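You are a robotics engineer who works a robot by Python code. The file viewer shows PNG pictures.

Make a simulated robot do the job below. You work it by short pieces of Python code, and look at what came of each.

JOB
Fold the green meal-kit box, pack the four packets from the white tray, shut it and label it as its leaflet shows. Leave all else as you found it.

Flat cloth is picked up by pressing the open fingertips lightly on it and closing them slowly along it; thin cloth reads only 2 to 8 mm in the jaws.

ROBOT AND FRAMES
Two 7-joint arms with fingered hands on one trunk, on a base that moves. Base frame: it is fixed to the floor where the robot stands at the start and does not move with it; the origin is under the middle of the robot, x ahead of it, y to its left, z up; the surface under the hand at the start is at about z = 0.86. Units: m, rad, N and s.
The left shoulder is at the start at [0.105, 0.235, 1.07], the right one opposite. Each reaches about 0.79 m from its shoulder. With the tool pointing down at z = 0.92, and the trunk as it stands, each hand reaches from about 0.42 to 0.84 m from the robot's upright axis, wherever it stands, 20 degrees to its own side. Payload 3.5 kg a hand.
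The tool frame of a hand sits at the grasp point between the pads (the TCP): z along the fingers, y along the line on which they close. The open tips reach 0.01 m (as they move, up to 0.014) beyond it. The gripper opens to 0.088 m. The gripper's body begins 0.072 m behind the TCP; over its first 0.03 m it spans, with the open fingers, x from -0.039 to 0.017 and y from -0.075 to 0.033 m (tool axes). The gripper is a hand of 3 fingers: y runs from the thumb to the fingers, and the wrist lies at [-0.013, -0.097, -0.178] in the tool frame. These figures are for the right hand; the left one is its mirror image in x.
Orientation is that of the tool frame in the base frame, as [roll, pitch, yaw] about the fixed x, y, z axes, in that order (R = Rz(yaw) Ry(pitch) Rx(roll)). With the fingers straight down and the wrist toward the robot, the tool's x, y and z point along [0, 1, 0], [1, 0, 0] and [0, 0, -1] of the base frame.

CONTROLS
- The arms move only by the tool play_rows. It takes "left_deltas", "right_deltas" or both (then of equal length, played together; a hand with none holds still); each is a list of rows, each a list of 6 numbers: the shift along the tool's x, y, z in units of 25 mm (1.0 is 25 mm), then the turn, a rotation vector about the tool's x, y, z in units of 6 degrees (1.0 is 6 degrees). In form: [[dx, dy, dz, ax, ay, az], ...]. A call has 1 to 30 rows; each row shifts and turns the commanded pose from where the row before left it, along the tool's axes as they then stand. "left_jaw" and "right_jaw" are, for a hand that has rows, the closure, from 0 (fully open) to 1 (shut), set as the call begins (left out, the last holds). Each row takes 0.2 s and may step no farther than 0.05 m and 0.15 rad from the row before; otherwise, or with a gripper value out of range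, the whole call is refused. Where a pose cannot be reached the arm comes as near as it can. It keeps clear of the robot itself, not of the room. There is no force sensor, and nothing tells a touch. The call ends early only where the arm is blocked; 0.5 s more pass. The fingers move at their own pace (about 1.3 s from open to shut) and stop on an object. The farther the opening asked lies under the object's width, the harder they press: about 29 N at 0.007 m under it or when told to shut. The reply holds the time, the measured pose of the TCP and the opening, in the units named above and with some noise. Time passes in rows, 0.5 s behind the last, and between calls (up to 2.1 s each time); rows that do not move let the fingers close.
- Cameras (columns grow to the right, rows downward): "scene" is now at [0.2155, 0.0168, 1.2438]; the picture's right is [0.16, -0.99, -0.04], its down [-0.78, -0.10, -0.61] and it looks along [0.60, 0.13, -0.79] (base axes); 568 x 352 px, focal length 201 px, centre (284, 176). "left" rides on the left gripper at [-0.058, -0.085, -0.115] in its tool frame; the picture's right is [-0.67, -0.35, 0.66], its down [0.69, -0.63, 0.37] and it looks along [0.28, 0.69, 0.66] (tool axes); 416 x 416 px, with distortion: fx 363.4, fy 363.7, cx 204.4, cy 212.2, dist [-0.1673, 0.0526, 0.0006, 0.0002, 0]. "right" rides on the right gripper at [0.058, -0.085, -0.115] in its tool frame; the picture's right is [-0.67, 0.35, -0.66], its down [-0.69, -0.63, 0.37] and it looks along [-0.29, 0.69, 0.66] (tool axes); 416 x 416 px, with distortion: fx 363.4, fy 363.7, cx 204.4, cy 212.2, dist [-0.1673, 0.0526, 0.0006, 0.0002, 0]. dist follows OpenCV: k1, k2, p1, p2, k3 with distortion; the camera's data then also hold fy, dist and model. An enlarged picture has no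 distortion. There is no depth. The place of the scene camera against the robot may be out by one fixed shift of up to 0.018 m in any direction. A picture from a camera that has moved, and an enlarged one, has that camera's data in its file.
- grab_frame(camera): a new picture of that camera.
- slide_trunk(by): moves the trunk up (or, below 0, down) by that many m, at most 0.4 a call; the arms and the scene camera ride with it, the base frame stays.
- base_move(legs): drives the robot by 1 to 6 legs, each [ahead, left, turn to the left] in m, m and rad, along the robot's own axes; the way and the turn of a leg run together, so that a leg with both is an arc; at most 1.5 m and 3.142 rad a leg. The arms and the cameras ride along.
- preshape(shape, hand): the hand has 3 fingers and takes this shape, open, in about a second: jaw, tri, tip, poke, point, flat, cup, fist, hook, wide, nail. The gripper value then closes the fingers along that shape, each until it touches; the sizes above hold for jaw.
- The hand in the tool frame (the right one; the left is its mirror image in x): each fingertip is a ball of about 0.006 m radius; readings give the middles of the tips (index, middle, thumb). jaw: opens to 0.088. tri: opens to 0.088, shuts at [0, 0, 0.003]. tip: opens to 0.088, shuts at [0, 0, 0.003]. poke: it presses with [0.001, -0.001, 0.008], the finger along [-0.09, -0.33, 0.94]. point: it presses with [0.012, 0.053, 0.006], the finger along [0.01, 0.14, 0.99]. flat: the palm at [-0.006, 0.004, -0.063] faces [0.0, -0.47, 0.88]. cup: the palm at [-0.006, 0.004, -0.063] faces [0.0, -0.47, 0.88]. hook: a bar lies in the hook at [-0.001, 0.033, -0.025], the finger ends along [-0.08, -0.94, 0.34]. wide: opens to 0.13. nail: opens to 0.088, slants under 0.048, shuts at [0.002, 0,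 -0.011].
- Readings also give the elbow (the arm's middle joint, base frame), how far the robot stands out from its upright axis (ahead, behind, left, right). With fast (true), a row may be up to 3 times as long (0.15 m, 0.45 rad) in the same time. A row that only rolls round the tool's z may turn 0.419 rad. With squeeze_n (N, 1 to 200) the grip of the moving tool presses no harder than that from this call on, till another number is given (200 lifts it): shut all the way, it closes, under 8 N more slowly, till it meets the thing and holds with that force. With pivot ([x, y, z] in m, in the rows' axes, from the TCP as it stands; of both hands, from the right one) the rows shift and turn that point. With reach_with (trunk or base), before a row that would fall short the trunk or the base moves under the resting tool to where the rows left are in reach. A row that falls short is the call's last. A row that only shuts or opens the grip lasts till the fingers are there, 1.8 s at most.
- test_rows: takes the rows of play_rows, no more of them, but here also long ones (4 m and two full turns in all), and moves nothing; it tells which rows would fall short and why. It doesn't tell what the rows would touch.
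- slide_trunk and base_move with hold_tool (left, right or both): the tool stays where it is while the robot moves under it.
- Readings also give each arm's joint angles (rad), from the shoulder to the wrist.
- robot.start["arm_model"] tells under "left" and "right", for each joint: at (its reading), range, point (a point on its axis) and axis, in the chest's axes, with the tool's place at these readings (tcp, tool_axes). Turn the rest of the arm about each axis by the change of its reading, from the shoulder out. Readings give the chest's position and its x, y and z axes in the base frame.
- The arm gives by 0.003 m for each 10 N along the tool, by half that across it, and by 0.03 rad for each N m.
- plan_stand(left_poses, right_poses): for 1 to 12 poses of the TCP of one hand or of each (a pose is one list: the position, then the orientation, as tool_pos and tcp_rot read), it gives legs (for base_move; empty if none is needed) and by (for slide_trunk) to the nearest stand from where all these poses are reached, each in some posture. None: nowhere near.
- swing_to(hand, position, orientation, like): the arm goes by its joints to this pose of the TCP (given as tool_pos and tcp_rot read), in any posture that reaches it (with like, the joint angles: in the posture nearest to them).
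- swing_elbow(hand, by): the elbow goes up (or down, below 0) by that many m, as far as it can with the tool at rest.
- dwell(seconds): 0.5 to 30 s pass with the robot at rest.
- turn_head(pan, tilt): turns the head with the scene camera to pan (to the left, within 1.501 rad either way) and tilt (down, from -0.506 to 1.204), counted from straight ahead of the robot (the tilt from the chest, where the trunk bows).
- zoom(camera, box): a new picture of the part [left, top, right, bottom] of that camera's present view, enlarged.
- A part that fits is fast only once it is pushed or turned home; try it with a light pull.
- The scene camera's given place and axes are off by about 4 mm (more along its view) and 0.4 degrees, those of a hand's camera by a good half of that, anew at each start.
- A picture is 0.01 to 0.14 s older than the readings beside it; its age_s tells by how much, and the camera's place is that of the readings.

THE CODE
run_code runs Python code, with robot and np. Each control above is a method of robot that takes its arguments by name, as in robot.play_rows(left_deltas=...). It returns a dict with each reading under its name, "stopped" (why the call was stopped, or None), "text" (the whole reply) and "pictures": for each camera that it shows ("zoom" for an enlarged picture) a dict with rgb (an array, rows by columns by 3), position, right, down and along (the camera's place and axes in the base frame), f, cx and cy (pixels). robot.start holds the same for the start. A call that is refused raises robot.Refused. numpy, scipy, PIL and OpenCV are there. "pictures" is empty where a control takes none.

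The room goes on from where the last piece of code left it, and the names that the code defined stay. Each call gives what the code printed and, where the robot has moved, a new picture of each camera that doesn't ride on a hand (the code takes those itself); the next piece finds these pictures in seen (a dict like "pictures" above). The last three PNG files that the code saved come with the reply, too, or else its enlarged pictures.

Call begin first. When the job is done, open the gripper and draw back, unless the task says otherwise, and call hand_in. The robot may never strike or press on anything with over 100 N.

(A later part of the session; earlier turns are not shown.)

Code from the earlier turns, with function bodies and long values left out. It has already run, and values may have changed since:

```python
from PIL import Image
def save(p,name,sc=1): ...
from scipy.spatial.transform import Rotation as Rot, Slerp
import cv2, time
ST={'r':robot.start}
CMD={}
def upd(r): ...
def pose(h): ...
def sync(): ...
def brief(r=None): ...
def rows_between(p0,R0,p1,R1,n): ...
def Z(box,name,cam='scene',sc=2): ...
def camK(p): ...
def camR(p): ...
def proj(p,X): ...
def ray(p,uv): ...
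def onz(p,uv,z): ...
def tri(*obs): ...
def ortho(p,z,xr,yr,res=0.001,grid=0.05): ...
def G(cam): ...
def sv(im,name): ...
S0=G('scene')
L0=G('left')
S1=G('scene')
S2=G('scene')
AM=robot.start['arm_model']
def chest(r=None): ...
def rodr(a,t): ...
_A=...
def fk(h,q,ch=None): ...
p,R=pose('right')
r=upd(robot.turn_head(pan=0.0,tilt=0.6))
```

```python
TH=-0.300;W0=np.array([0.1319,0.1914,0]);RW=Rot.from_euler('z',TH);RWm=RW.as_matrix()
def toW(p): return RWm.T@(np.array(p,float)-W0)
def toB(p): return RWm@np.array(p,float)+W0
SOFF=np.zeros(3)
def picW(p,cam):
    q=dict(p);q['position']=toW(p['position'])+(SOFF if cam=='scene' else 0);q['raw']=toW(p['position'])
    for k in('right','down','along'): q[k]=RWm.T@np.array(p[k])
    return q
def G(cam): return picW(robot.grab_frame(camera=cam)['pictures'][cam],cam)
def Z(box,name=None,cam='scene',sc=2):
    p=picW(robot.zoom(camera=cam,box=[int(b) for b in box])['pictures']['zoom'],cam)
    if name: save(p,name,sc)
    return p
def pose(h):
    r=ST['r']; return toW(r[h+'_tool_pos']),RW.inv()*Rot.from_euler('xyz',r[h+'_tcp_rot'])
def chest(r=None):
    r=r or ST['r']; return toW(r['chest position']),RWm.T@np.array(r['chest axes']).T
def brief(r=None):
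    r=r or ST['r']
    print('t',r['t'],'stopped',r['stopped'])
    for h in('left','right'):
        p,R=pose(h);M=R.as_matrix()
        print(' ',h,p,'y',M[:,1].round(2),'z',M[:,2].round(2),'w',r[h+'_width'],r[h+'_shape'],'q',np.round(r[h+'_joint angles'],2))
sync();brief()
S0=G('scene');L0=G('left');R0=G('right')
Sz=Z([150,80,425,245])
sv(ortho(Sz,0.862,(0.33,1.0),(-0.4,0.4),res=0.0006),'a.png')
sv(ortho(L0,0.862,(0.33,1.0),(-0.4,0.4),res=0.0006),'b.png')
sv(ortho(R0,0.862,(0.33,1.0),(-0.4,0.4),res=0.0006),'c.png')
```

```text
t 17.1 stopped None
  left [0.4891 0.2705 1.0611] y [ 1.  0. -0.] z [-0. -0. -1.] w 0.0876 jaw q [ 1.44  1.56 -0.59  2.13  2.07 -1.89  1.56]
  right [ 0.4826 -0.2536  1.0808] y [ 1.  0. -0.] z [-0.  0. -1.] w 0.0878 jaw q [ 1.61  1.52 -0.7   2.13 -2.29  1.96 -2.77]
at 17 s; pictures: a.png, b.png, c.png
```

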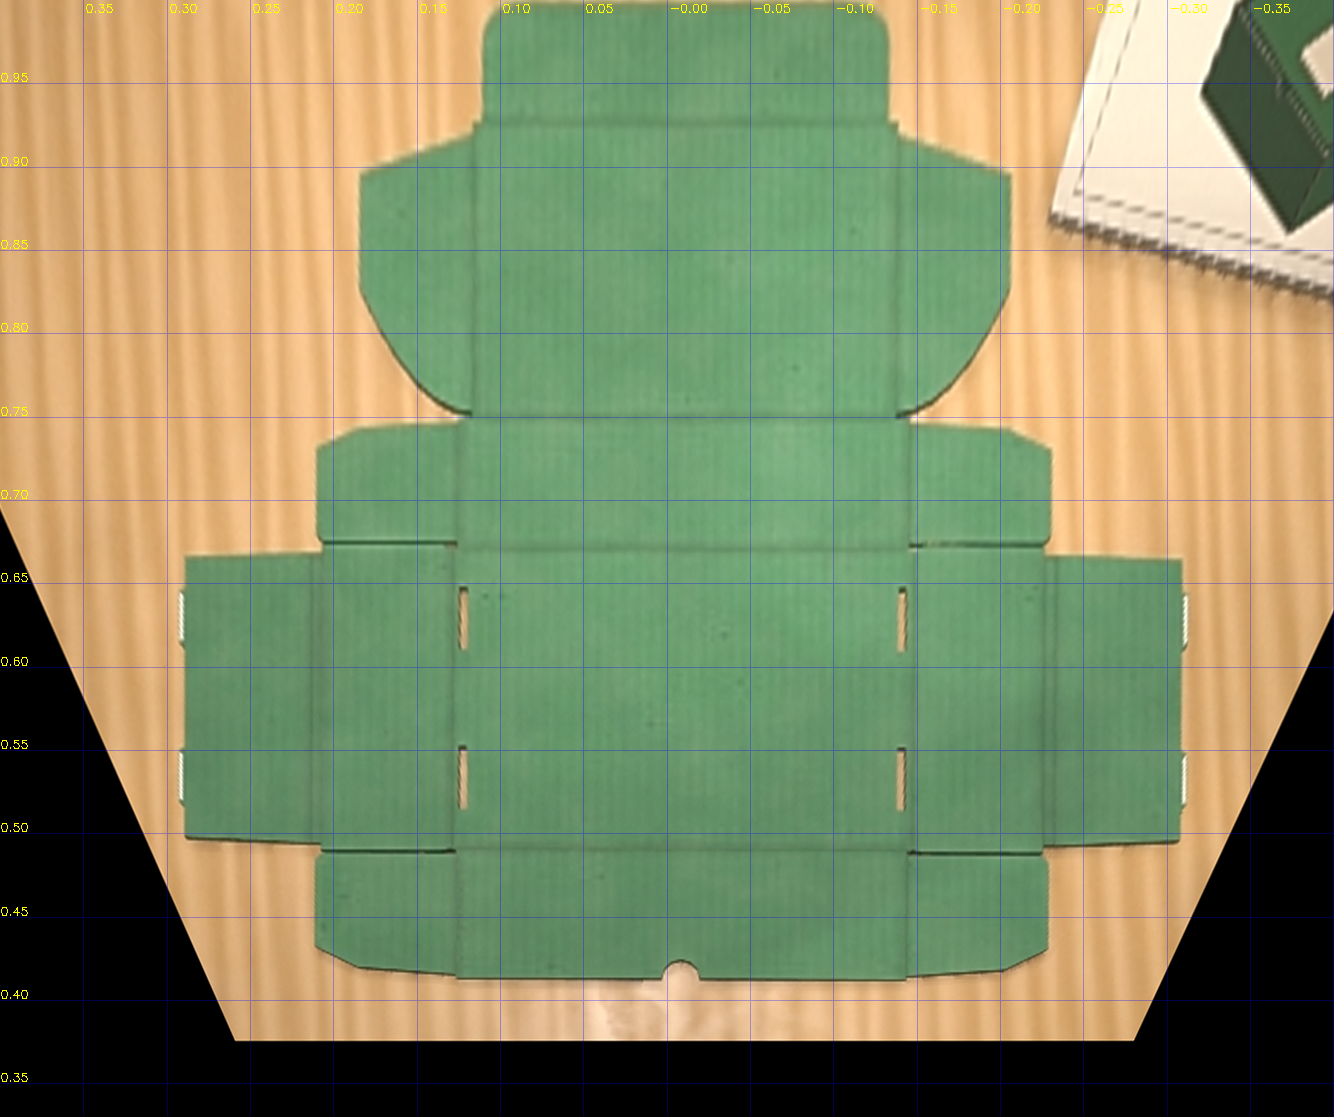

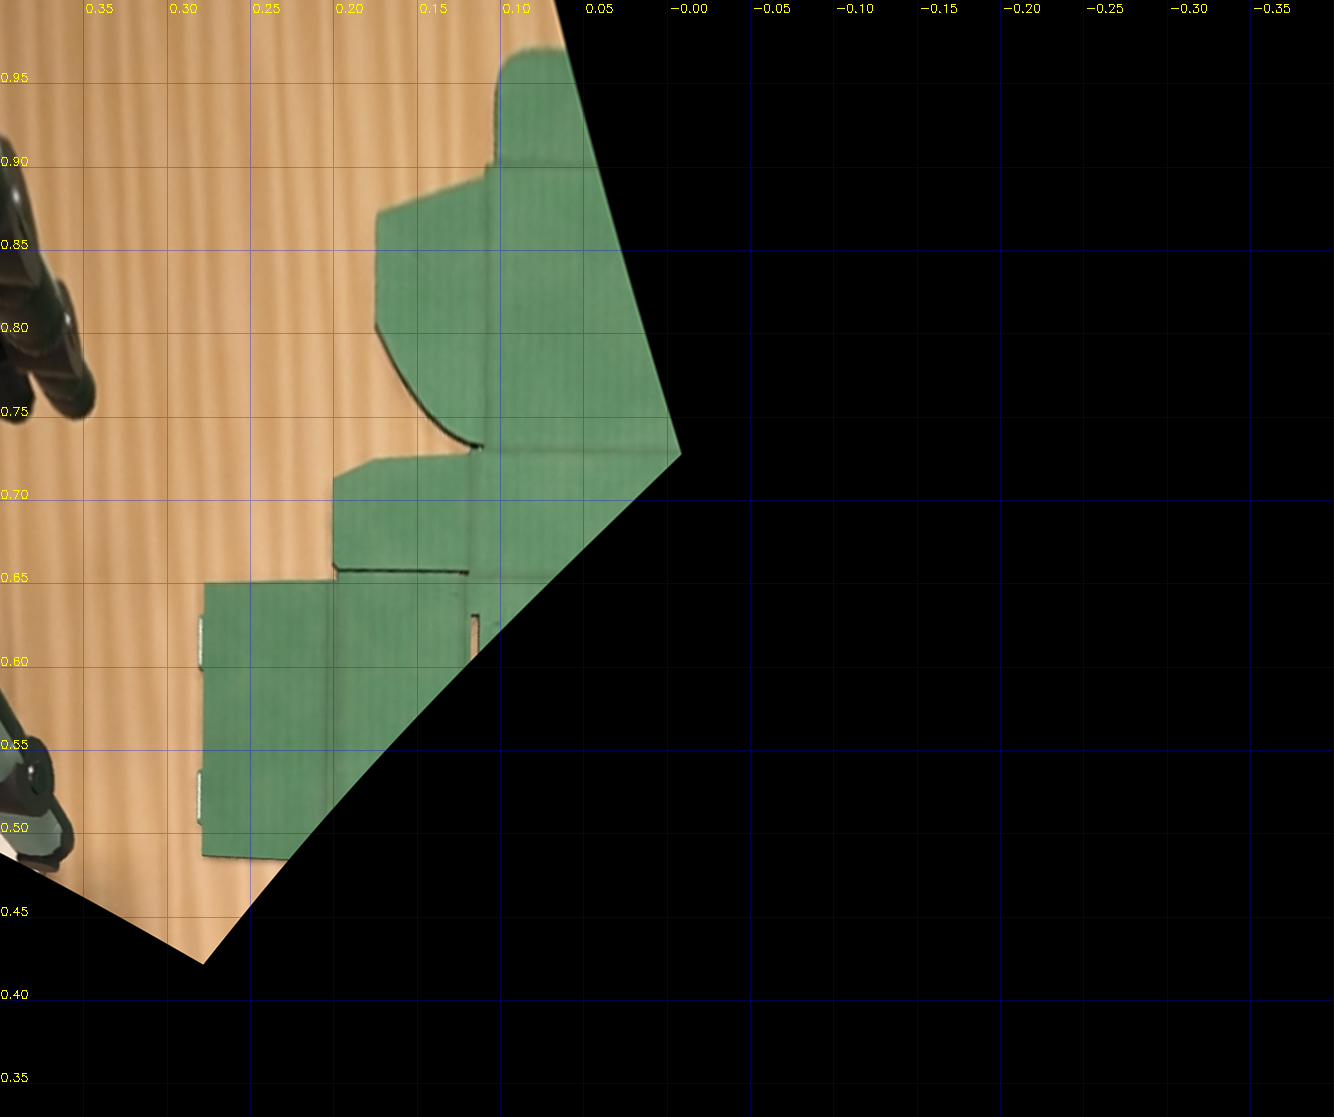

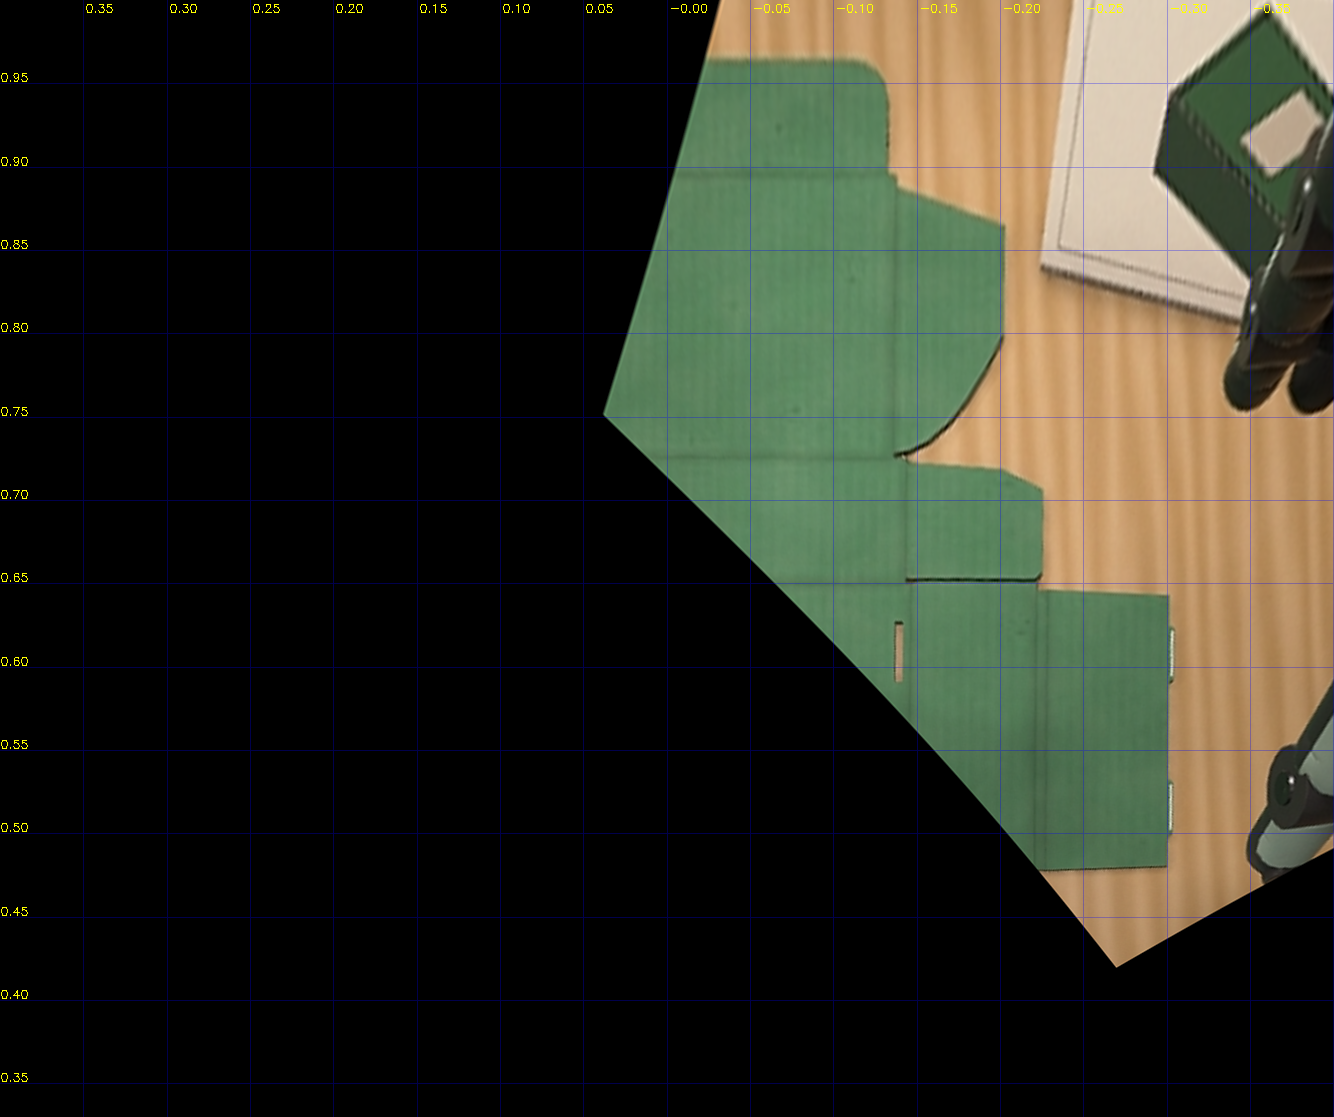

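```python
def RY(y,z):
    z=np.array(z,float);z/=np.linalg.norm(z);y=np.array(y,float);y-=z*(y@z);y/=np.linalg.norm(y)
    return Rot.from_matrix(np.c_[np.cross(y,z),y,z])
DOWN=RY([1,0,0],[0,0,-1])
def ori(yaw=0,pitch=0,roll=0):
    # yaw (deg) about world z; pitch>0 turns the fingers toward tool +y (forward, flatter); roll about the tool's heading
    return Rot.from_euler('z',yaw,degrees=True)*Rot.from_euler('x',roll,degrees=True)*Rot.from_euler('y',-pitch,degrees=True)*DOWN
def plan(wps,step=0.02,rstep=0.1,nmin=1):
    # wps: dict hand -> list of (p,R), equal length
    hs=list(wps);cur={h:CMD[h] for h in hs};rows={h:[] for h in hs};poses={h:[] for h in hs}
    for k in range(len(wps[hs[0]])):
        n=nmin;tg={}
        for h in hs:
            p,R=wps[h][k];p=cur[h][0] if p is None else np.array(p,float);R=cur[h][1] if R is None else R;tg[h]=(p,R)
            n=max(n,int(np.ceil(np.linalg.norm(p-cur[h][0])/step-1e-6)),int(np.ceil((cur[h][1].inv()*R).magnitude()/rstep-1e-6)))
        for h in hs:
            rows[h]+=rows_between(*cur[h],*tg[h],n)
            sl=Slerp([0,1],Rot.concatenate([cur[h][1],tg[h][1]]))
            poses[h]+=[(cur[h][0]+(tg[h][0]-cur[h][0])*i/n,sl(i/n)) for i in range(1,n+1)];cur[h]=tg[h]
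    return rows,poses
def _w(left,right):
    w={}
    for h,x in(('left',left),('right',right)):
        if x is not None: w[h]=[x] if isinstance(x,tuple) else list(x)
    return w
def test(left=None,right=None):
    rows,_=plan(_w(left,right),0.06,0.3)
    t=robot.test_rows(**{h+'_deltas':rows[h][:30] for h in rows})['text'];return t
class Short(Exception): pass
def err(h):
    p,R=pose(h);return (p-CMD[h][0])*1000,np.degrees((R*CMD[h][1].inv()).as_rotvec())
def go(left=None,right=None,step=0.02,rstep=0.1,nmin=1,quiet=False,**kw):
    rows,poses=plan(_w(left,right),step,rstep,nmin);hs=list(rows);N=len(rows[hs[0]])
    for i in range(0,N,30):
        r=upd(robot.play_rows(**{h+'_deltas':[[float(v) for v in x] for x in rows[h][i:i+30]] for h in hs},**kw))
        for h in hs: CMD[h]=poses[h][min(i+30,N)-1]
        odd=[l for l in r['text'].split('\n') if ('out of reach' in l or 'blocked' in l or 'short' in l or 'stopped' in l)]
        if r['stopped'] or odd:
            print('!!',r['stopped'],odd)
            for h in hs: print(h,'err',*err(h)); CMD[h]=pose(h)
            raise Short()
    if not quiet:
        for h in hs: e=err(h);print(h,pose(h)[0],'err mm',e[0].round(1),'deg',e[1].round(1),'w',r[h+'_width'],'q',np.round(r[h+'_joint angles'],2))
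    return r
def shape(h,s):
    r=upd(robot.preshape(shape=s,hand=h));print(h,s,r[h+'_fingertips'],r[h+'_width']);return r
def jaw(h,v,n=1,**kw):
    r=go(**{h:(None,None),h+'_jaw':v},nmin=n,quiet=True,**kw);print(h,'jaw',v,r[h+'_fingertips'],r[h+'_width']);return r
def zoomat(X,half,name=None,sc=2,cam='scene'):
    p=G(cam);uv=proj(p,X)[0];H,Wd=p['rgb'].shape[:2];hx=half*Wd/H
    cx=np.clip(uv[0],hx,Wd-hx);cy=np.clip(uv[1],half,H-half)
    return Z([cx-hx,cy-half,cx+hx,cy+half],name,cam,sc)
print(test(right=([0.47,-0.03,1.06],ori(90))))
go(right=([0.47,-0.03,1.06],ori(90)))
```

```text
right hand would fall short: row 3, 4, 5, 6 (row 3: joint 7 at its end (1 is at the shoulder); short by 0.018 m and 0.122 rad; another posture of the arm reaches the last pose; with reach_with the robot looks for a place from which the rows are in reach)
right fingertips at the last pose, as now bent (base frame): [[0.582, 0.073, 1.058], [0.596, 0.07, 1.057], [0.557, -0.023, 1.059]]
!! None ['right hand out of reach, approached as far as the arm can: row 7 (row 7: joint 7 at its end (1 is at the shoulder); short by 0.004 m and 0.035 rad)']
right err [   7.4637 -126.8032   12.8   ] [ -0.2708   0.0661 -52.0013]
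Traceback (most recent call last):
  File "code9", line 55, in <module>
    go(right=([0.47,-0.03,1.06],ori(90)))
    ~~^^^^^^^^^^^^^^^^^^^^^^^^^^^^^^^^^^^
  File "code9", line 42, in go
    raise Short()
Short
at 20 s; pictures: scene
```

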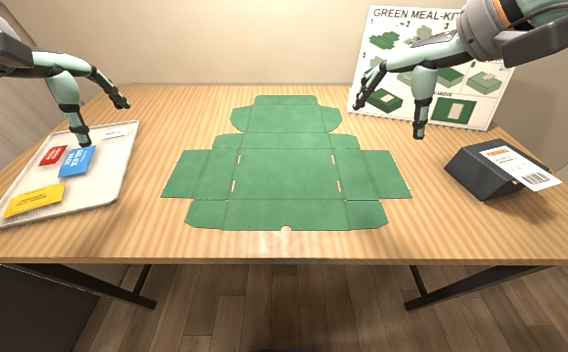

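```python
def ik(h,p,R,q0,ch=None,it=60,null=0.0):
    rg=_A[h][5];q=np.array(q0,float);Rm=R.as_matrix();ch=ch or chest();mid=rg.mean(1);hw=(rg[:,1]-rg[:,0])/2
    for k in range(it):
        t,M,pts,ax=fk(h,q,ch)
        e=np.r_[p-t,0.25*cv2.Rodrigues(Rm@M.T)[0].ravel()]
        if np.linalg.norm(e)<2e-4 and (null==0 or k>it-10): break
        J=np.r_[np.cross(ax,t-pts).T,0.25*ax.T]
        Ji=J.T@np.linalg.inv(J@J.T+1e-4*np.eye(6))
        dq=Ji@e
        if null and k<it-10:
            g=-((q-mid)/hw)**5/hw; dq+=null*(np.eye(7)-Ji@J)@g
        m=np.abs(dq).max()
        if m>0.4: dq*=0.4/m
        q=np.clip(q+dq,rg[:,0],rg[:,1])
    t,M,pts,ax=fk(h,q,ch)
    e=np.linalg.norm(np.r_[p-t,0.25*cv2.Rodrigues(Rm@M.T)[0].ravel()])
    return q,e,pts
def margin(h,q): rg=_A[h][5];return np.minimum(q-rg[:,0],rg[:,1]-q).min()
rng=np.random.default_rng(0)
def sols(h,p,R,n=40,ch=None,show=True):
    rg=_A[h][5];out=[]
    for i in range(n):
        q,e,pts=ik(h,np.array(p,float),R,rng.uniform(rg[:,0],rg[:,1]),ch,it=70,null=0.5)
        if e<1e-3 and not any(np.abs(q-o[0]).max()<0.5 for o in out): out.append((q,margin(h,q),pts[3]))
    out.sort(key=lambda o:-o[1])
    if show:
        for o in out: print('  ',o[0].round(2),'m %.2f'%o[1],'elb',o[2].round(2))
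    return out
r=upd(robot.slide_trunk(by=0.12));sync();brief();print(r['chest position'],r['chest axes'],r['trunk travel left (down, up)'])
for h,s in(('left',-1),('right',1)):
  for yaw in(0,45,90):
    print(h,yaw);sols(h,[0.55,-0.1*s,0.9],ori(s*yaw))
```

```text
t 21.7 stopped None
  left [0.4897 0.2714 1.1805] y [ 1.  0. -0.] z [-0. -0. -1.] w 0.0876 jaw q [ 1.46  1.46 -0.87  1.99  1.94 -1.73  1.43]
  right [ 0.4421 -0.1586  1.2466] y [0.79 0.61 0.09] z [ 0.11 -0.   -0.99] w 0.0879 jaw q [ 2.42  1.45 -1.8   2.05 -1.54  1.08 -3.01]
[0.1313, 0.1891, 1.1942] [[0.9512, -0.2934, -0.0951], [0.2948, 0.9556, -0.0003], [0.0909, -0.0278, 0.9955]] [-0.271, 0.184]
left 0
   [ 1.02  0.66 -0.98  1.68  1.03 -1.62  1.62] m 0.83 elb [0.3  0.35 1.07]
   [ 0.73  0.31 -0.48  1.66  0.78 -1.85  1.27] m 0.71 elb [0.25 0.29 0.97]
   [ 1.72  0.73 -1.95  1.68 -2.54  1.01 -1.67] m 0.32 elb [0.34 0.32 1.25]
   [ 0.79  0.41 -0.59  1.67  2.86  1.81 -2.91] m 0.00 elb [0.26 0.31 0.99]
left 45
   [ 1.32  0.88 -1.41  1.57  1.46 -0.76  0.5 ] m 0.94 elb [0.31 0.39 1.16]
   [ 0.76  0.44 -0.42  1.55  1.25 -1.55  0.31] m 0.84 elb [0.26 0.32 0.99]
   [ 1.7   0.83 -1.99  1.57 -1.78  0.34 -2.76] m 0.24 elb [0.33 0.35 1.25]
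   [ 0.86  0.62 -0.66  1.56 -2.56  1.34  2.76] m 0.24 elb [0.27 0.36 1.03]
   [ 0.73 -0.19  0.3   1.55  2.66  1.99  1.74] m 0.20 elb [0.23 0.16 0.96]
   [ 1.94  0.66 -2.4   1.56  0.94  0.01  1.25] m 0.16 elb [0.34 0.29 1.3 ]
   [ 1.94  0.66 -2.41  1.56 -2.01 -0.01 -2.07] m 0.16 elb [0.34 0.29 1.3 ]
   [ 2.01 -0.4   2.54  1.56  1.85  1.33  0.9 ] m 0.00 elb [0.29 0.03 1.22]
left 90
   [ 1.39  0.75 -1.48  1.16 -1.21  1.07  1.66] m 1.09 elb [0.33 0.35 1.17]
   [ 1.15  0.67 -0.99  1.15 -1.75  1.36  1.69] m 1.07 elb [0.32 0.35 1.1 ]
   [ 0.93  0.37 -0.32  1.14  1.79 -1.88 -0.5 ] m 0.77 elb [0.3  0.29 1.03]
   [ 1.11  0.64 -0.9   1.15  2.11 -1.43 -0.64] m 0.75 elb [0.32 0.34 1.09]
   [ 1.01 -0.17  0.61  1.14  2.38  2.48  0.64] m 0.23 elb [0.28 0.16 1.02]
   [ 1.13 -0.28  0.92  1.15  0.88 -2.5  -0.73] m 0.12 elb [0.29 0.12 1.04]
   [ 1.85  0.55 -2.45  1.15 -2.59 -0.88 -1.63] m 0.11 elb [0.35 0.27 1.26]
   [ 1.73 -0.3   2.15  1.15  1.45  1.98  0.3 ] m 0.10 elb [0.32 0.08 1.17]
   [ 1.72 -0.31  2.13  1.15 -0.37 -1.99 -1.53] m 0.10 elb [0.32 0.08 1.17]
   [ 1.43 -0.38  1.54  1.16  0.24 -2.31 -1.16] m 0.03 elb [0.3  0.09 1.1 ]
right 0
   [ 1.36  0.77 -1.45  1.68  1.12 -1.35  1.83] m 0.83 elb [ 0.33 -0.36  1.16]
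   [ 0.73  0.3  -0.48  1.66  0.77 -1.86  1.28] m 0.70 elb [ 0.25 -0.29  0.97]
   [ 1.77  0.7  -2.01  1.68 -2.52  0.97 -1.61] m 0.35 elb [ 0.35 -0.31  1.26]
   [ 0.62 -0.16 -0.03  1.65  2.32  1.84  2.75] m 0.24 elb [ 0.21 -0.17  0.95]
   [ 0.8   0.41 -0.61  1.66  2.86  1.82 -2.89] m 0.00 elb [ 0.27 -0.31  1.  ]
right 45
   [ 1.33  0.87 -1.43  1.57  1.46 -0.76  0.52] m 0.94 elb [ 0.32 -0.39  1.16]
   [ 0.72  0.29 -0.26  1.55  1.18 -1.69  0.25] m 0.70 elb [ 0.25 -0.29  0.97]
   [ 1.71  0.82 -2.01  1.57 -1.8   0.33 -2.72] m 0.28 elb [ 0.34 -0.35  1.25]
   [ 0.86  0.61 -0.66  1.56 -2.58  1.35  2.77] m 0.23 elb [ 0.28 -0.36  1.03]
   [ 0.72 -0.2   0.28  1.55  2.66  1.98  1.76] m 0.20 elb [ 0.23 -0.17  0.96]
   [ 1.93  0.67 -2.38  1.56  1.48 -0.02  0.72] m 0.19 elb [ 0.34 -0.3   1.29]
   [ 1.94  0.66 -2.4   1.56 -1.95  0.   -2.14] m 0.17 elb [ 0.34 -0.29  1.3 ]
   [ 1.94  0.66 -2.4   1.56  0.36 -0.    1.85] m 0.17 elb [ 0.34 -0.29  1.3 ]
   [ 1.94  0.66 -2.4   1.56  2.48  0.   -0.28] m 0.17 elb [ 0.34 -0.29  1.3 ]
   [ 2.02 -0.4   2.56  1.55  1.85  1.32  0.91] m 0.00 elb [ 0.28 -0.04  1.22]
right 90
   [ 1.2   0.69 -1.09  1.15 -1.64  1.29  1.71] m 1.09 elb [ 0.32 -0.35  1.12]
   [ 0.99  0.47 -0.54  1.14  1.89 -1.7  -0.53] m 0.87 elb [ 0.3  -0.32  1.05]
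   [ 1.52  0.74 -1.73  1.16 -0.92  0.95  1.59] m 0.84 elb [ 0.34 -0.34  1.19]
   [ 1.01 -0.18  0.61  1.14  2.39  2.46  0.65] m 0.23 elb [ 0.28 -0.16  1.02]
   [ 1.85  0.55 -2.45  1.15 -2.58 -0.87 -1.63] m 0.11 elb [ 0.35 -0.27  1.26]
   [ 1.73 -0.31  2.16  1.15  1.46  1.96  0.31] m 0.09 elb [ 0.31 -0.08  1.17]
at 22 s; pictures: scene
```

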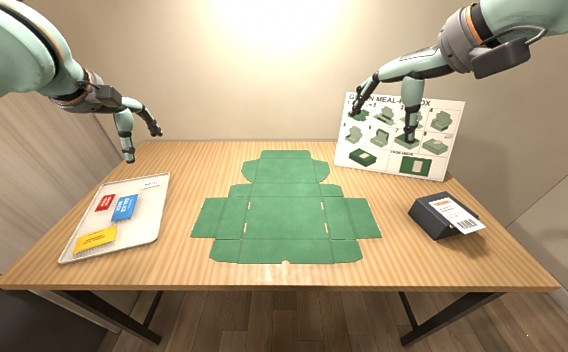

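```python
def swing(h,p,R,like):
    r=upd(robot.swing_to(hand=h,position=[float(v) for v in toB(p)],orientation=[float(v) for v in (RW*R).as_euler('xyz')],like=[float(v) for v in like]))
    CMD[h]=(np.array(p,float),R);e=err(h);print(h,'swing',r['stopped'],'err',e[0].round(1),e[1].round(1),r[h+'_joint angles'])
    return r
q,e,_=ik('right',np.array([0.47,-0.25,1.2]),ori(0),ST['r']['left_joint angles']);print(q,e)
swing('right',[0.47,-0.25,1.2],ori(0),q)
print(test(right=([0.47,-0.02,1.13],ori(80))))
```

```text
[ 1.5504  1.4318 -0.8899  2.029   2.0053 -1.8211  1.5545] 1.0828518826352101e-05
right swing None err [ 0.7 -1.   0.7] [0.1 0.  0.1] [1.55, 1.443, -0.899, 2.046, 2.0, -1.805, 1.555]
every row is in reach
right fingertips at the last pose, as now bent (base frame): [[0.593, 0.079, 1.128], [0.606, 0.074, 1.127], [0.552, -0.011, 1.129]]
at 26 s; pictures: scene
```

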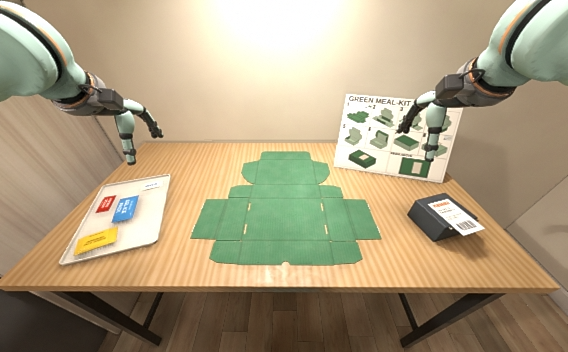

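```python
S0=G('scene');print(S0['position'],S0['along'])
Szt=Z([180,140,395,275])
go(right=([0.45,0.0,1.17],ori(90,0,0)))
go(right=([0.42,0.0,1.19],Rot.from_euler('y',20,degrees=True).inv()*ori(90,0,0)))
def tile(ims,n):
    while len(ims)%n: ims=ims+[np.zeros_like(ims[0])]
    return np.vstack([np.hstack(ims[i:i+n]) for i in range(0,len(ims),n)])
def lab(im,t):
    im=im.copy();cv2.putText(im,t,(5,20),0,0.7,(255,0,0),2);return im
def toolpt(h,v):
    p,R=pose(h);return p+R.apply(v)
ims=[];SH={}
for s,j in(('jaw',0),('jaw',1),('nail',0.5),('nail',1),('poke',0),('point',0)):
    shape('right',s)
    if j: jaw('right',j,squeeze_n=5)
    z=zoomat(toolpt('right',[0,-0.01,-0.05]),75);ims.append(lab(z['rgb'],s+str(j)));SH[s,j]=(z,pose('right'))
sv(tile(ims,3),'a.png')
```

```text
[ 0.1426 -0.0034  1.4051] [ 0.7711 -0.0002 -0.6367]
right [ 0.4506 -0.0019  1.1669] err mm [ 0.6 -1.9 -3.1] deg [-0.2 -0.2 -0.1] w 0.088 q [ 1.52  0.69 -0.75  1.62  2.3  -1.73  0.23]
right [0.4185 0.0003 1.1889] err mm [-1.5  0.3 -1.1] deg [-0.3 -0.2 -0.1] w 0.088 q [ 1.53  0.77 -0.72  1.98  2.02 -1.65  0.34]
right jaw [[0.006, 0.0492, 0.0021], [-0.0095, 0.0499, 0.003], [0.0, -0.0499, 0.0013]] 0.088
right jaw [[0.006, 0.0492, 0.0021], [-0.0095, 0.0499, 0.003], [0.0, -0.0499, 0.0013]] 0.088
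right jaw 1 [[0.0048, 0.0022, 0.0038], [-0.0091, 0.0017, 0.0042], [0.0006, -0.0071, 0.0026]] 0.0
right nail [[0.0008, 0.0439, 0.0037], [-0.007, -0.0054, -0.0363], [-0.0003, -0.0473, 0.0019]] 0.0794
right jaw 0.5 [[0.0009, 0.0262, -0.0108], [-0.0084, -0.003, -0.0404], [0.0, -0.0277, -0.0104]] 0.0433
right nail [[-0.0004, 0.0487, 0.0013], [-0.0084, -0.003, -0.0404], [0.0015, -0.0513, 0.0021]] 0.0819
right jaw 1 [[0.0035, 0.0038, -0.0103], [-0.0084, -0.003, -0.0404], [0.0021, -0.0065, -0.0112]] 0.0
right poke [[0.0011, 0.0058, 0.0036], [-0.008, -0.0025, -0.0351], [0.0098, 0.001, -0.0331]] 0.0
right point [[0.0122, 0.0554, -0.001], [-0.0079, -0.0074, -0.0427], [0.0155, 0.028, -0.022]] 0.0
at 48 s; pictures: scene, a.png
```

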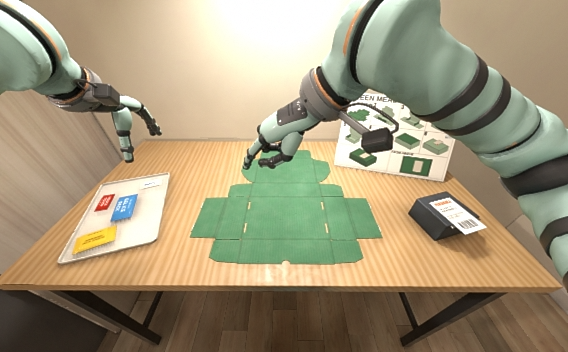

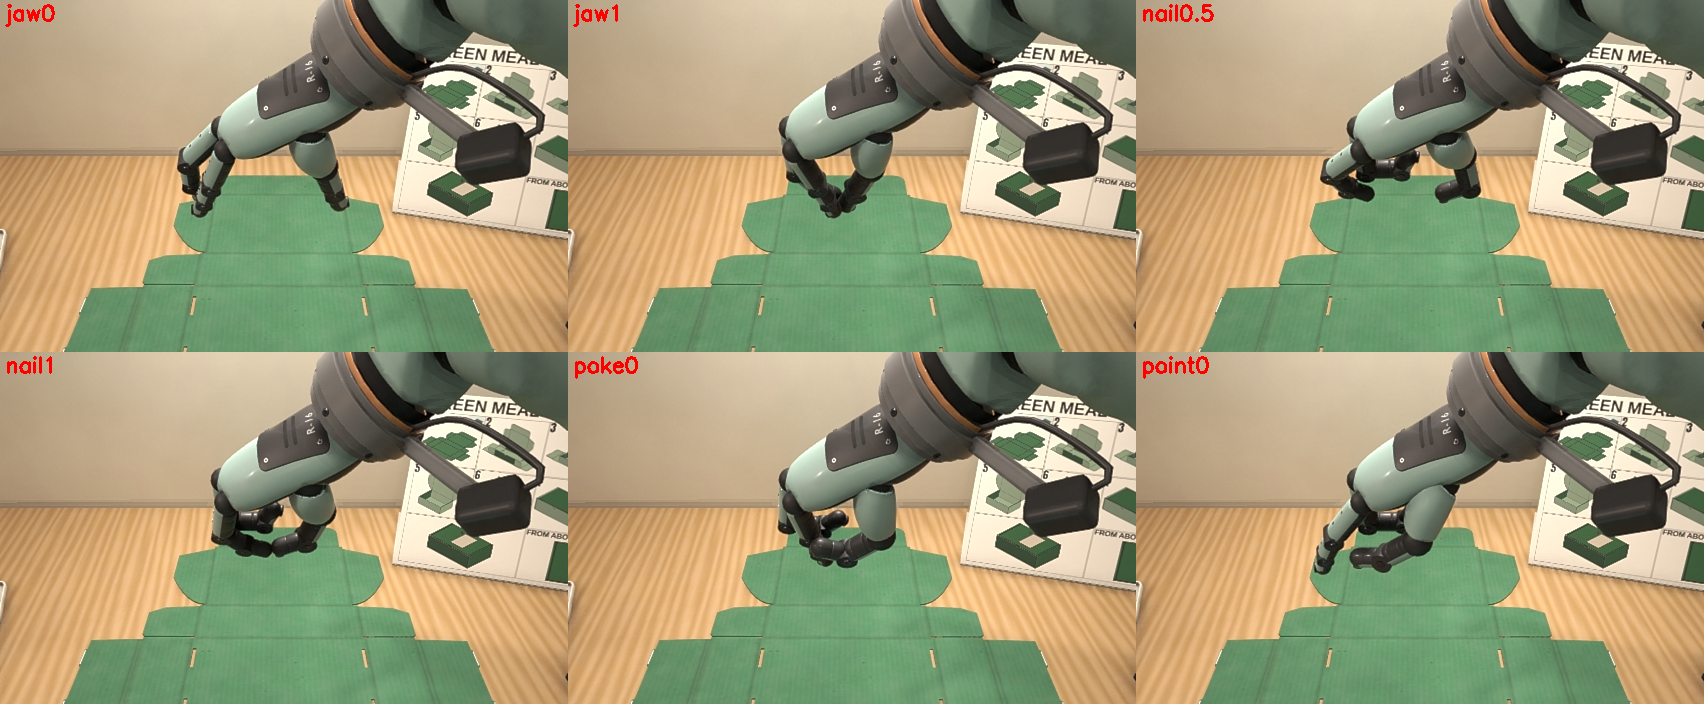

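```python
tg=([0.40,0.0,1.16],Rot.from_euler('y',33,degrees=True)*ori(90,0,0))
print(test(right=tg));go(right=tg)
ims=[]
for s,j in(('jaw',0),('jaw',1),('tip',0.8),('nail',0.3),('nail',0.55),('nail',1),('poke',0),('point',0),('hook',0)):
    shape('right',s)
    if j: jaw('right',j,squeeze_n=5)
    z=zoomat(toolpt('right',[0,0.0,-0.03]),36);ims.append(lab(z['rgb'],s+str(j)));SH[s,j]=(z,pose('right'))
sv(tile(ims,3),'a.png')
```

```text
every row is in reach
right fingertips at the last pose, as now bent (base frame): [[0.521, 0.129, 1.167], [0.541, 0.058, 1.191], [0.521, 0.1, 1.187]]
right [ 0.4013 -0.0002  1.1594] err mm [ 1.3 -0.2 -0.6] deg [-0.2 -0.2 -0. ] w 0.0 q [ 1.51  0.66 -0.86  1.46  2.79 -1.83  0.39]
right jaw [[0.005, 0.0504, 0.0018], [-0.0084, 0.0412, 0.0038], [0.0011, -0.047, 0.0025]] 0.08
right jaw [[0.005, 0.0504, 0.0018], [-0.0095, 0.0498, 0.0029], [0.0006, -0.0494, 0.0004]] 0.0824
right jaw 1 [[0.0049, 0.0032, 0.0043], [-0.0082, 0.0018, 0.0036], [0.0004, -0.0069, 0.0025]] 0.0
right tip [[0.0013, 0.0436, 0.0032], [-0.0076, -0.0024, -0.0385], [0.0002, -0.0471, 0.0023]] 0.0806
right jaw 0.8 [[-0.0001, 0.0134, 0.0028], [-0.0073, -0.0026, -0.04], [0.0005, -0.0168, 0.0021]] 0.0209
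right nail [[0.0, 0.0473, 0.0028], [-0.0073, -0.0026, -0.04], [-0.0009, -0.0468, 0.0019]] 0.0785
right jaw 0.3 [[-0.0001, 0.0332, -0.0006], [-0.0071, -0.0027, -0.0408], [0.0003, -0.0341, -0.0008]] 0.0647
right nail [[0.0009, 0.0477, 0.0028], [-0.0069, -0.0027, -0.0394], [-0.001, -0.0496, 0.0009]] 0.079
right jaw 0.55 [[0.0013, 0.0255, -0.0102], [-0.0071, -0.0027, -0.0413], [-0.0001, -0.0264, -0.0118]] 0.0403
right nail [[-0.0003, 0.0485, 0.0017], [-0.0073, -0.0032, -0.0393], [0.0019, -0.0489, 0.0014]] 0.081
right jaw 1 [[0.0031, 0.003, -0.0103], [-0.0073, -0.0032, -0.0393], [0.0003, -0.006, -0.0096]] 0.0002
right poke [[0.0022, 0.0029, 0.0025], [-0.0075, -0.0028, -0.038], [0.0092, 0.0007, -0.0315]] 0.0002
right point [[0.0119, 0.0545, -0.0006], [-0.0084, -0.0077, -0.0445], [0.0164, 0.0278, -0.0233]] 0.0002
right hook [[0.0065, 0.0306, -0.0124], [-0.0085, 0.0328, -0.0072], [0.0402, 0.0415, -0.0355]] 0.04
at 74 s; pictures: scene, a.png
```

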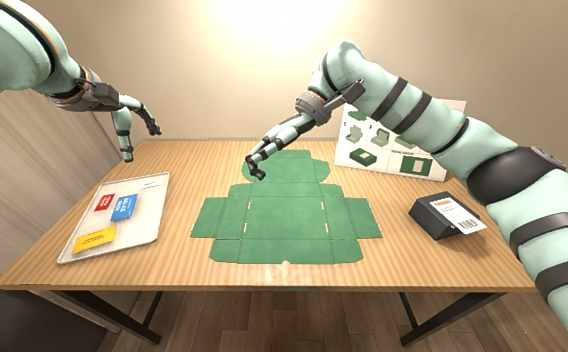

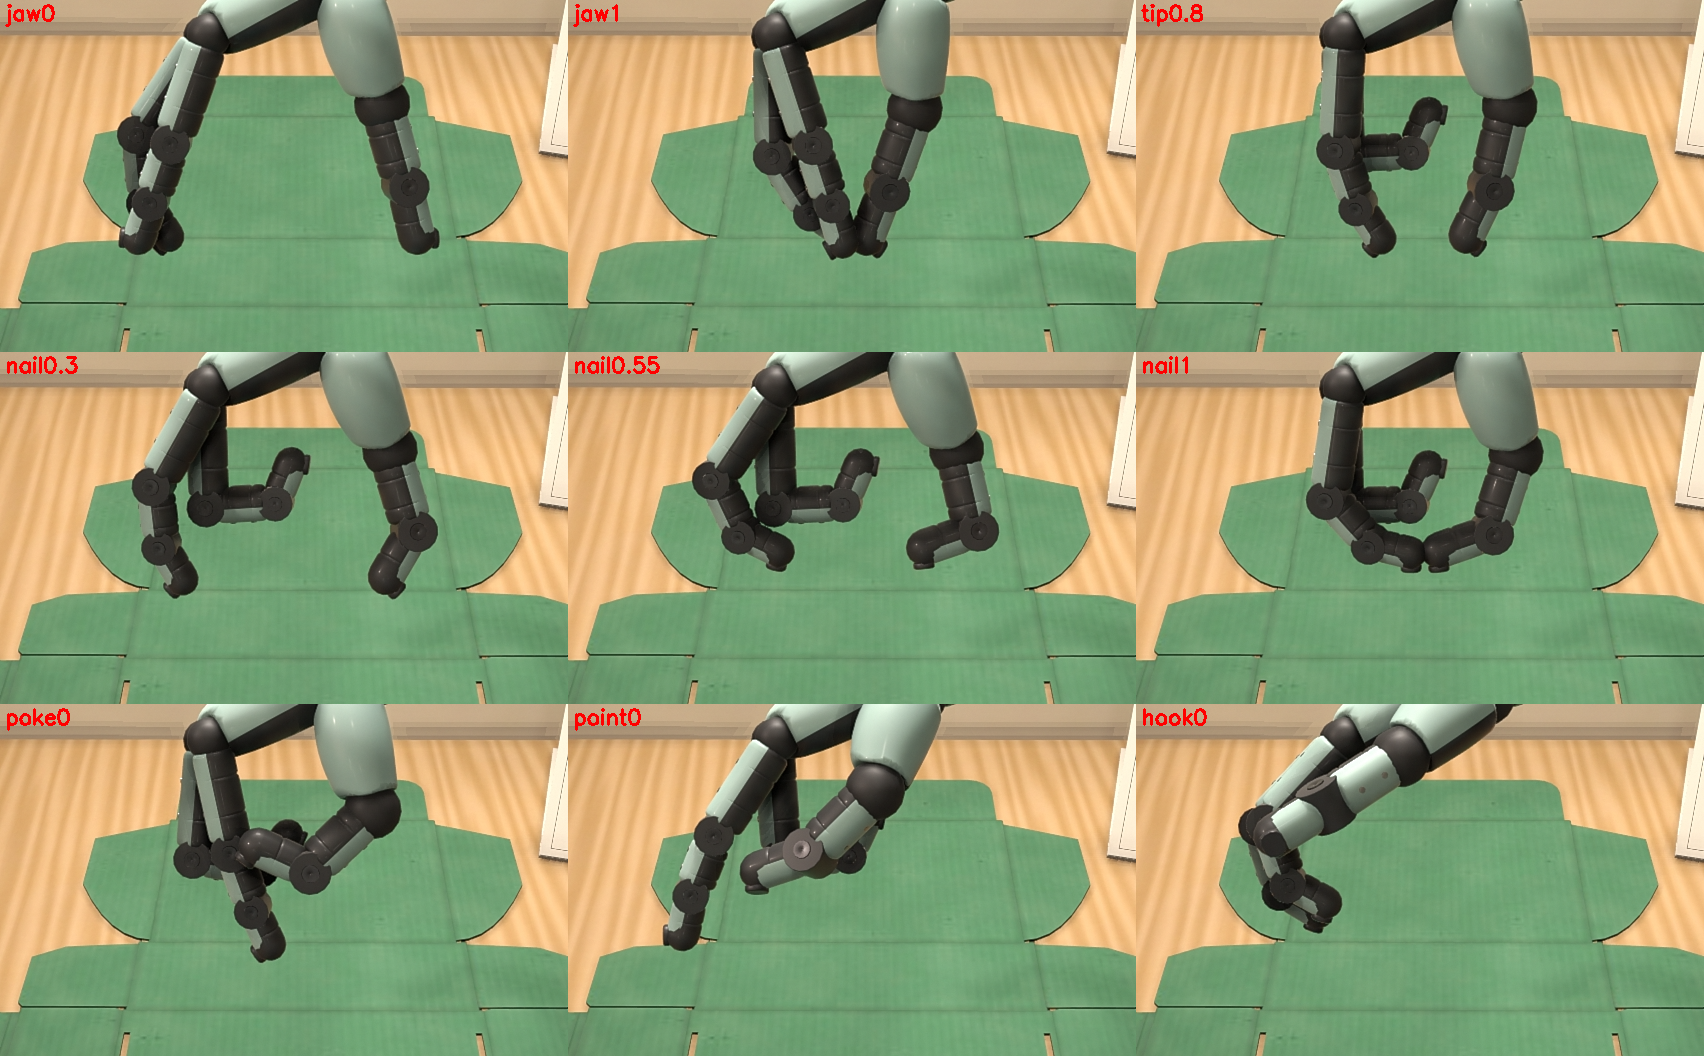

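```python
shape('right','poke')
go(right=[([0.45,-0.2,1.1],ori(30)),([0.43,-0.29,0.885],ori(10))])
for k in range(3):
    go(right=(None,None),nmin=2)
def tips(h):
    p,R=pose(h);return p+R.apply(np.array(ST['r'][h+'_fingertips']))
for z in np.arange(0.877,0.861,-0.002):
    go(right=([0.43,-0.29,z],None),quiet=True)
    e=err('right');print(round(z,4),e[0].round(1),e[1].round(2),tips('right')[0],ST['r']['right_fingertips'][0])
    if k==2: e0=e[0][2];f0=ST['r']['right_fingertips'][0];k=0
    if e[0][2]-e0>1.2 or np.linalg.norm(np.array(f0)-ST['r']['right_fingertips'][0])>0.0025: break
zoomat(tips('right')[0],30,'a.png')
```

```text
right poke [[0.001, 0.0056, 0.0042], [-0.0083, -0.0016, -0.0346], [0.009, 0.0008, -0.0335]] 0.0
right [ 0.4306 -0.2948  0.8837] err mm [ 0.6 -4.8 -1.3] deg [-0.1  0.1 -0.1] w 0.0 q [ 0.58  1.39 -0.87  2.17  0.96 -1.05  1.28]
right [ 0.4308 -0.292   0.8846] err mm [ 0.8 -2.  -0.4] deg [-0.2  0.1 -0.1] w 0.0 q [ 0.58  1.38 -0.87  2.17  0.96 -1.06  1.29]
right [ 0.4308 -0.2919  0.8846] err mm [ 0.8 -1.9 -0.4] deg [-0.2  0.1 -0.1] w 0.0 q [ 0.58  1.38 -0.87  2.17  0.96 -1.06  1.29]
right [ 0.4308 -0.2919  0.8846] err mm [ 0.8 -1.9 -0.4] deg [-0.2  0.1 -0.1] w 0.0 q [ 0.58  1.38 -0.87  2.17  0.96 -1.06  1.29]
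0.877 [ 1.1 -0.7  0.2] [-0.08  0.14 -0.02] [ 0.4318 -0.2888  0.874 ] [0.0017, 0.0011, 0.0032]
0.875 [ 0.1 -0.2 -0.7] [-0.08  0.14 -0.08] [ 0.4308 -0.2883  0.8711] [0.0017, 0.0011, 0.0032]
0.873 [ 1.6 -0.5  0.5] [-0.19  0.12 -0.08] [ 0.4324 -0.2887  0.8703] [0.0017, 0.0011, 0.0032]
0.871 [-0.2 -1.8 -0.3] [-0.19  0.12 -0.08] [ 0.4306 -0.29    0.8675] [0.0017, 0.0011, 0.0032]
0.869 [-0.1 -0.1 -0. ] [-0.19  0.12 -0.08] [ 0.4307 -0.2882  0.8658] [0.0017, 0.0011, 0.0032]
0.867 [-1.1  0.9  1.4] [-0.07  0.08 -0.08] [ 0.4286 -0.2864  0.8662] [0.0027, 0.0002, 0.0022]
0.865 [-0.6  0.9  3.8] [-0.12  0.01 -0.19] [ 0.4299 -0.2869  0.8667] [0.0021, 0.0009, 0.0021]
at 87 s; pictures: scene, a.png
```

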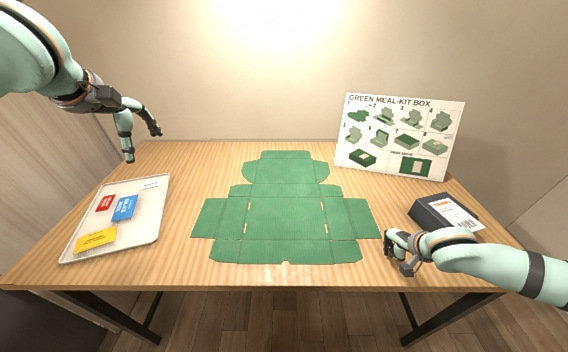

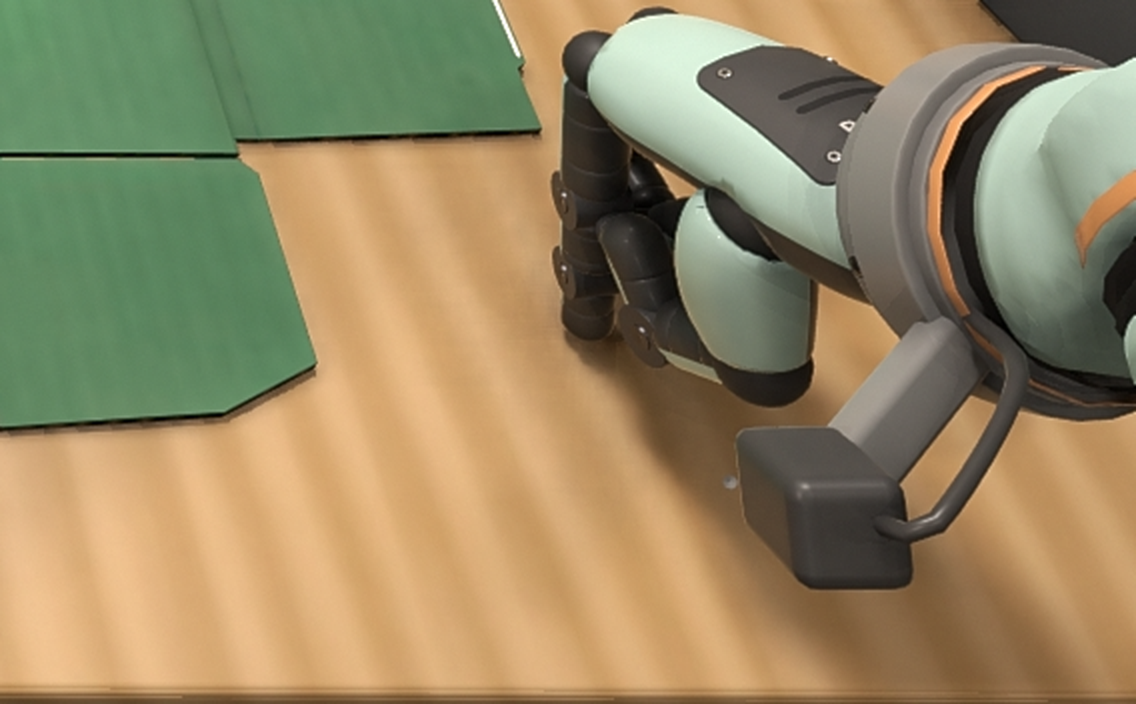

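```python
ZT=0.860
go(right=([0.43,-0.29,0.96],None))
shape('left','poke')
CAL=[]
def settle(n=2): 
    return go(left=(None,None),right=(None,None),nmin=n,quiet=True)
def mir(p): return [p[0],-p[1],p[2]]
for p,yw,pt in(([0.45,-0.2,1.0],0,0),([0.47,-0.17,1.08],10,-15),([0.58,-0.14,1.08],40,-20),([0.6,-0.16,1.0],-15,-10),([0.42,-0.15,1.0],-15,5)):
    t=test(left=(mir(p),ori(-yw,pt)),right=(p,ori(yw,pt)))
    if 'short' in t: print(t);continue
    go(left=(mir(p),ori(-yw,pt)),right=(p,ori(yw,pt)));settle(3)
    CAL.append(('left',G('left')));CAL.append(('right',G('right')))
sv(tile([c[1]['rgb'] for c in CAL],4),'a.png')
```

```text
right [ 0.4284 -0.2873  0.9612] err mm [-1.6  2.7  1.2] deg [-0.1  0.1 -0.1] w 0.0 q [ 0.71  1.52 -0.79  2.28  1.22 -1.16  1.3 ]
left poke [[-0.0011, 0.0053, 0.0046], [0.0075, -0.0025, -0.0346], [-0.0092, 0.0007, -0.0325]] 0.0
left [0.4456 0.1991 1.0038] err mm [-4.4 -0.9  3.8] deg [ 0.  -0.   0.1] w 0.0 q [ 1.16  1.28 -1.05  2.3   1.37 -1.63  1.84]
right [ 0.4497 -0.1999  1.0008] err mm [-0.3  0.1  0.8] deg [-0.2 -0.1  0.2] w 0.0 q [ 1.04  1.19 -0.91  2.28  1.38 -1.74  1.82]
left [0.4659 0.1683 1.0823] err mm [-4.1 -1.7  2.3] deg [-0.3  0.1  0. ] w 0.0 q [ 1.46  1.16 -1.04  1.98  1.97 -1.78  1.52]
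right [ 0.4691 -0.1704  1.0781] err mm [-0.9 -0.4 -1.9] deg [-0.1  0.4  0.2] w 0.0 q [ 1.37  1.09 -0.93  1.96  1.97 -1.9   1.57]
left [0.5765 0.1402 1.0819] err mm [-3.5  0.2  1.9] deg [-0.1  0.1  0.2] w 0.0 q [ 1.51  0.77 -0.96  1.26  2.04 -1.85  0.66]
right [ 0.5802 -0.1385  1.0813] err mm [0.2 1.5 1.3] deg [-0.  -0.1 -0.1] w 0.0 q [ 1.46  0.71 -0.85  1.23  1.99 -1.94  0.7 ]
left [0.5992 0.1594 1.0018] err mm [-0.8 -0.6  1.8] deg [-0.2 -0.2 -0. ] w 0.0 q [ 1.42  0.83 -1.17  1.46  1.58 -1.68  1.72]
right [ 0.6006 -0.16    0.9989] err mm [ 0.6  0.  -1.1] deg [ 0.2 -0.  -0.2] w 0.0 q [ 1.33  0.76 -1.01  1.43  1.53 -1.8   1.72]
left [0.4198 0.1503 1.0016] err mm [-0.2  0.3  1.6] deg [-0.3 -0.2  0. ] w 0.0 q [ 1.42  1.06 -1.36  2.39  1.48 -2.07  2.61]
right [ 0.42   -0.1519  0.9987] err mm [ 0.  -1.9 -1.3] deg [0.2 0.1 0.1] w 0.0 q [ 1.31  1.   -1.23  2.38  1.52 -2.2   2.62]
at 105 s; pictures: scene, a.png
```

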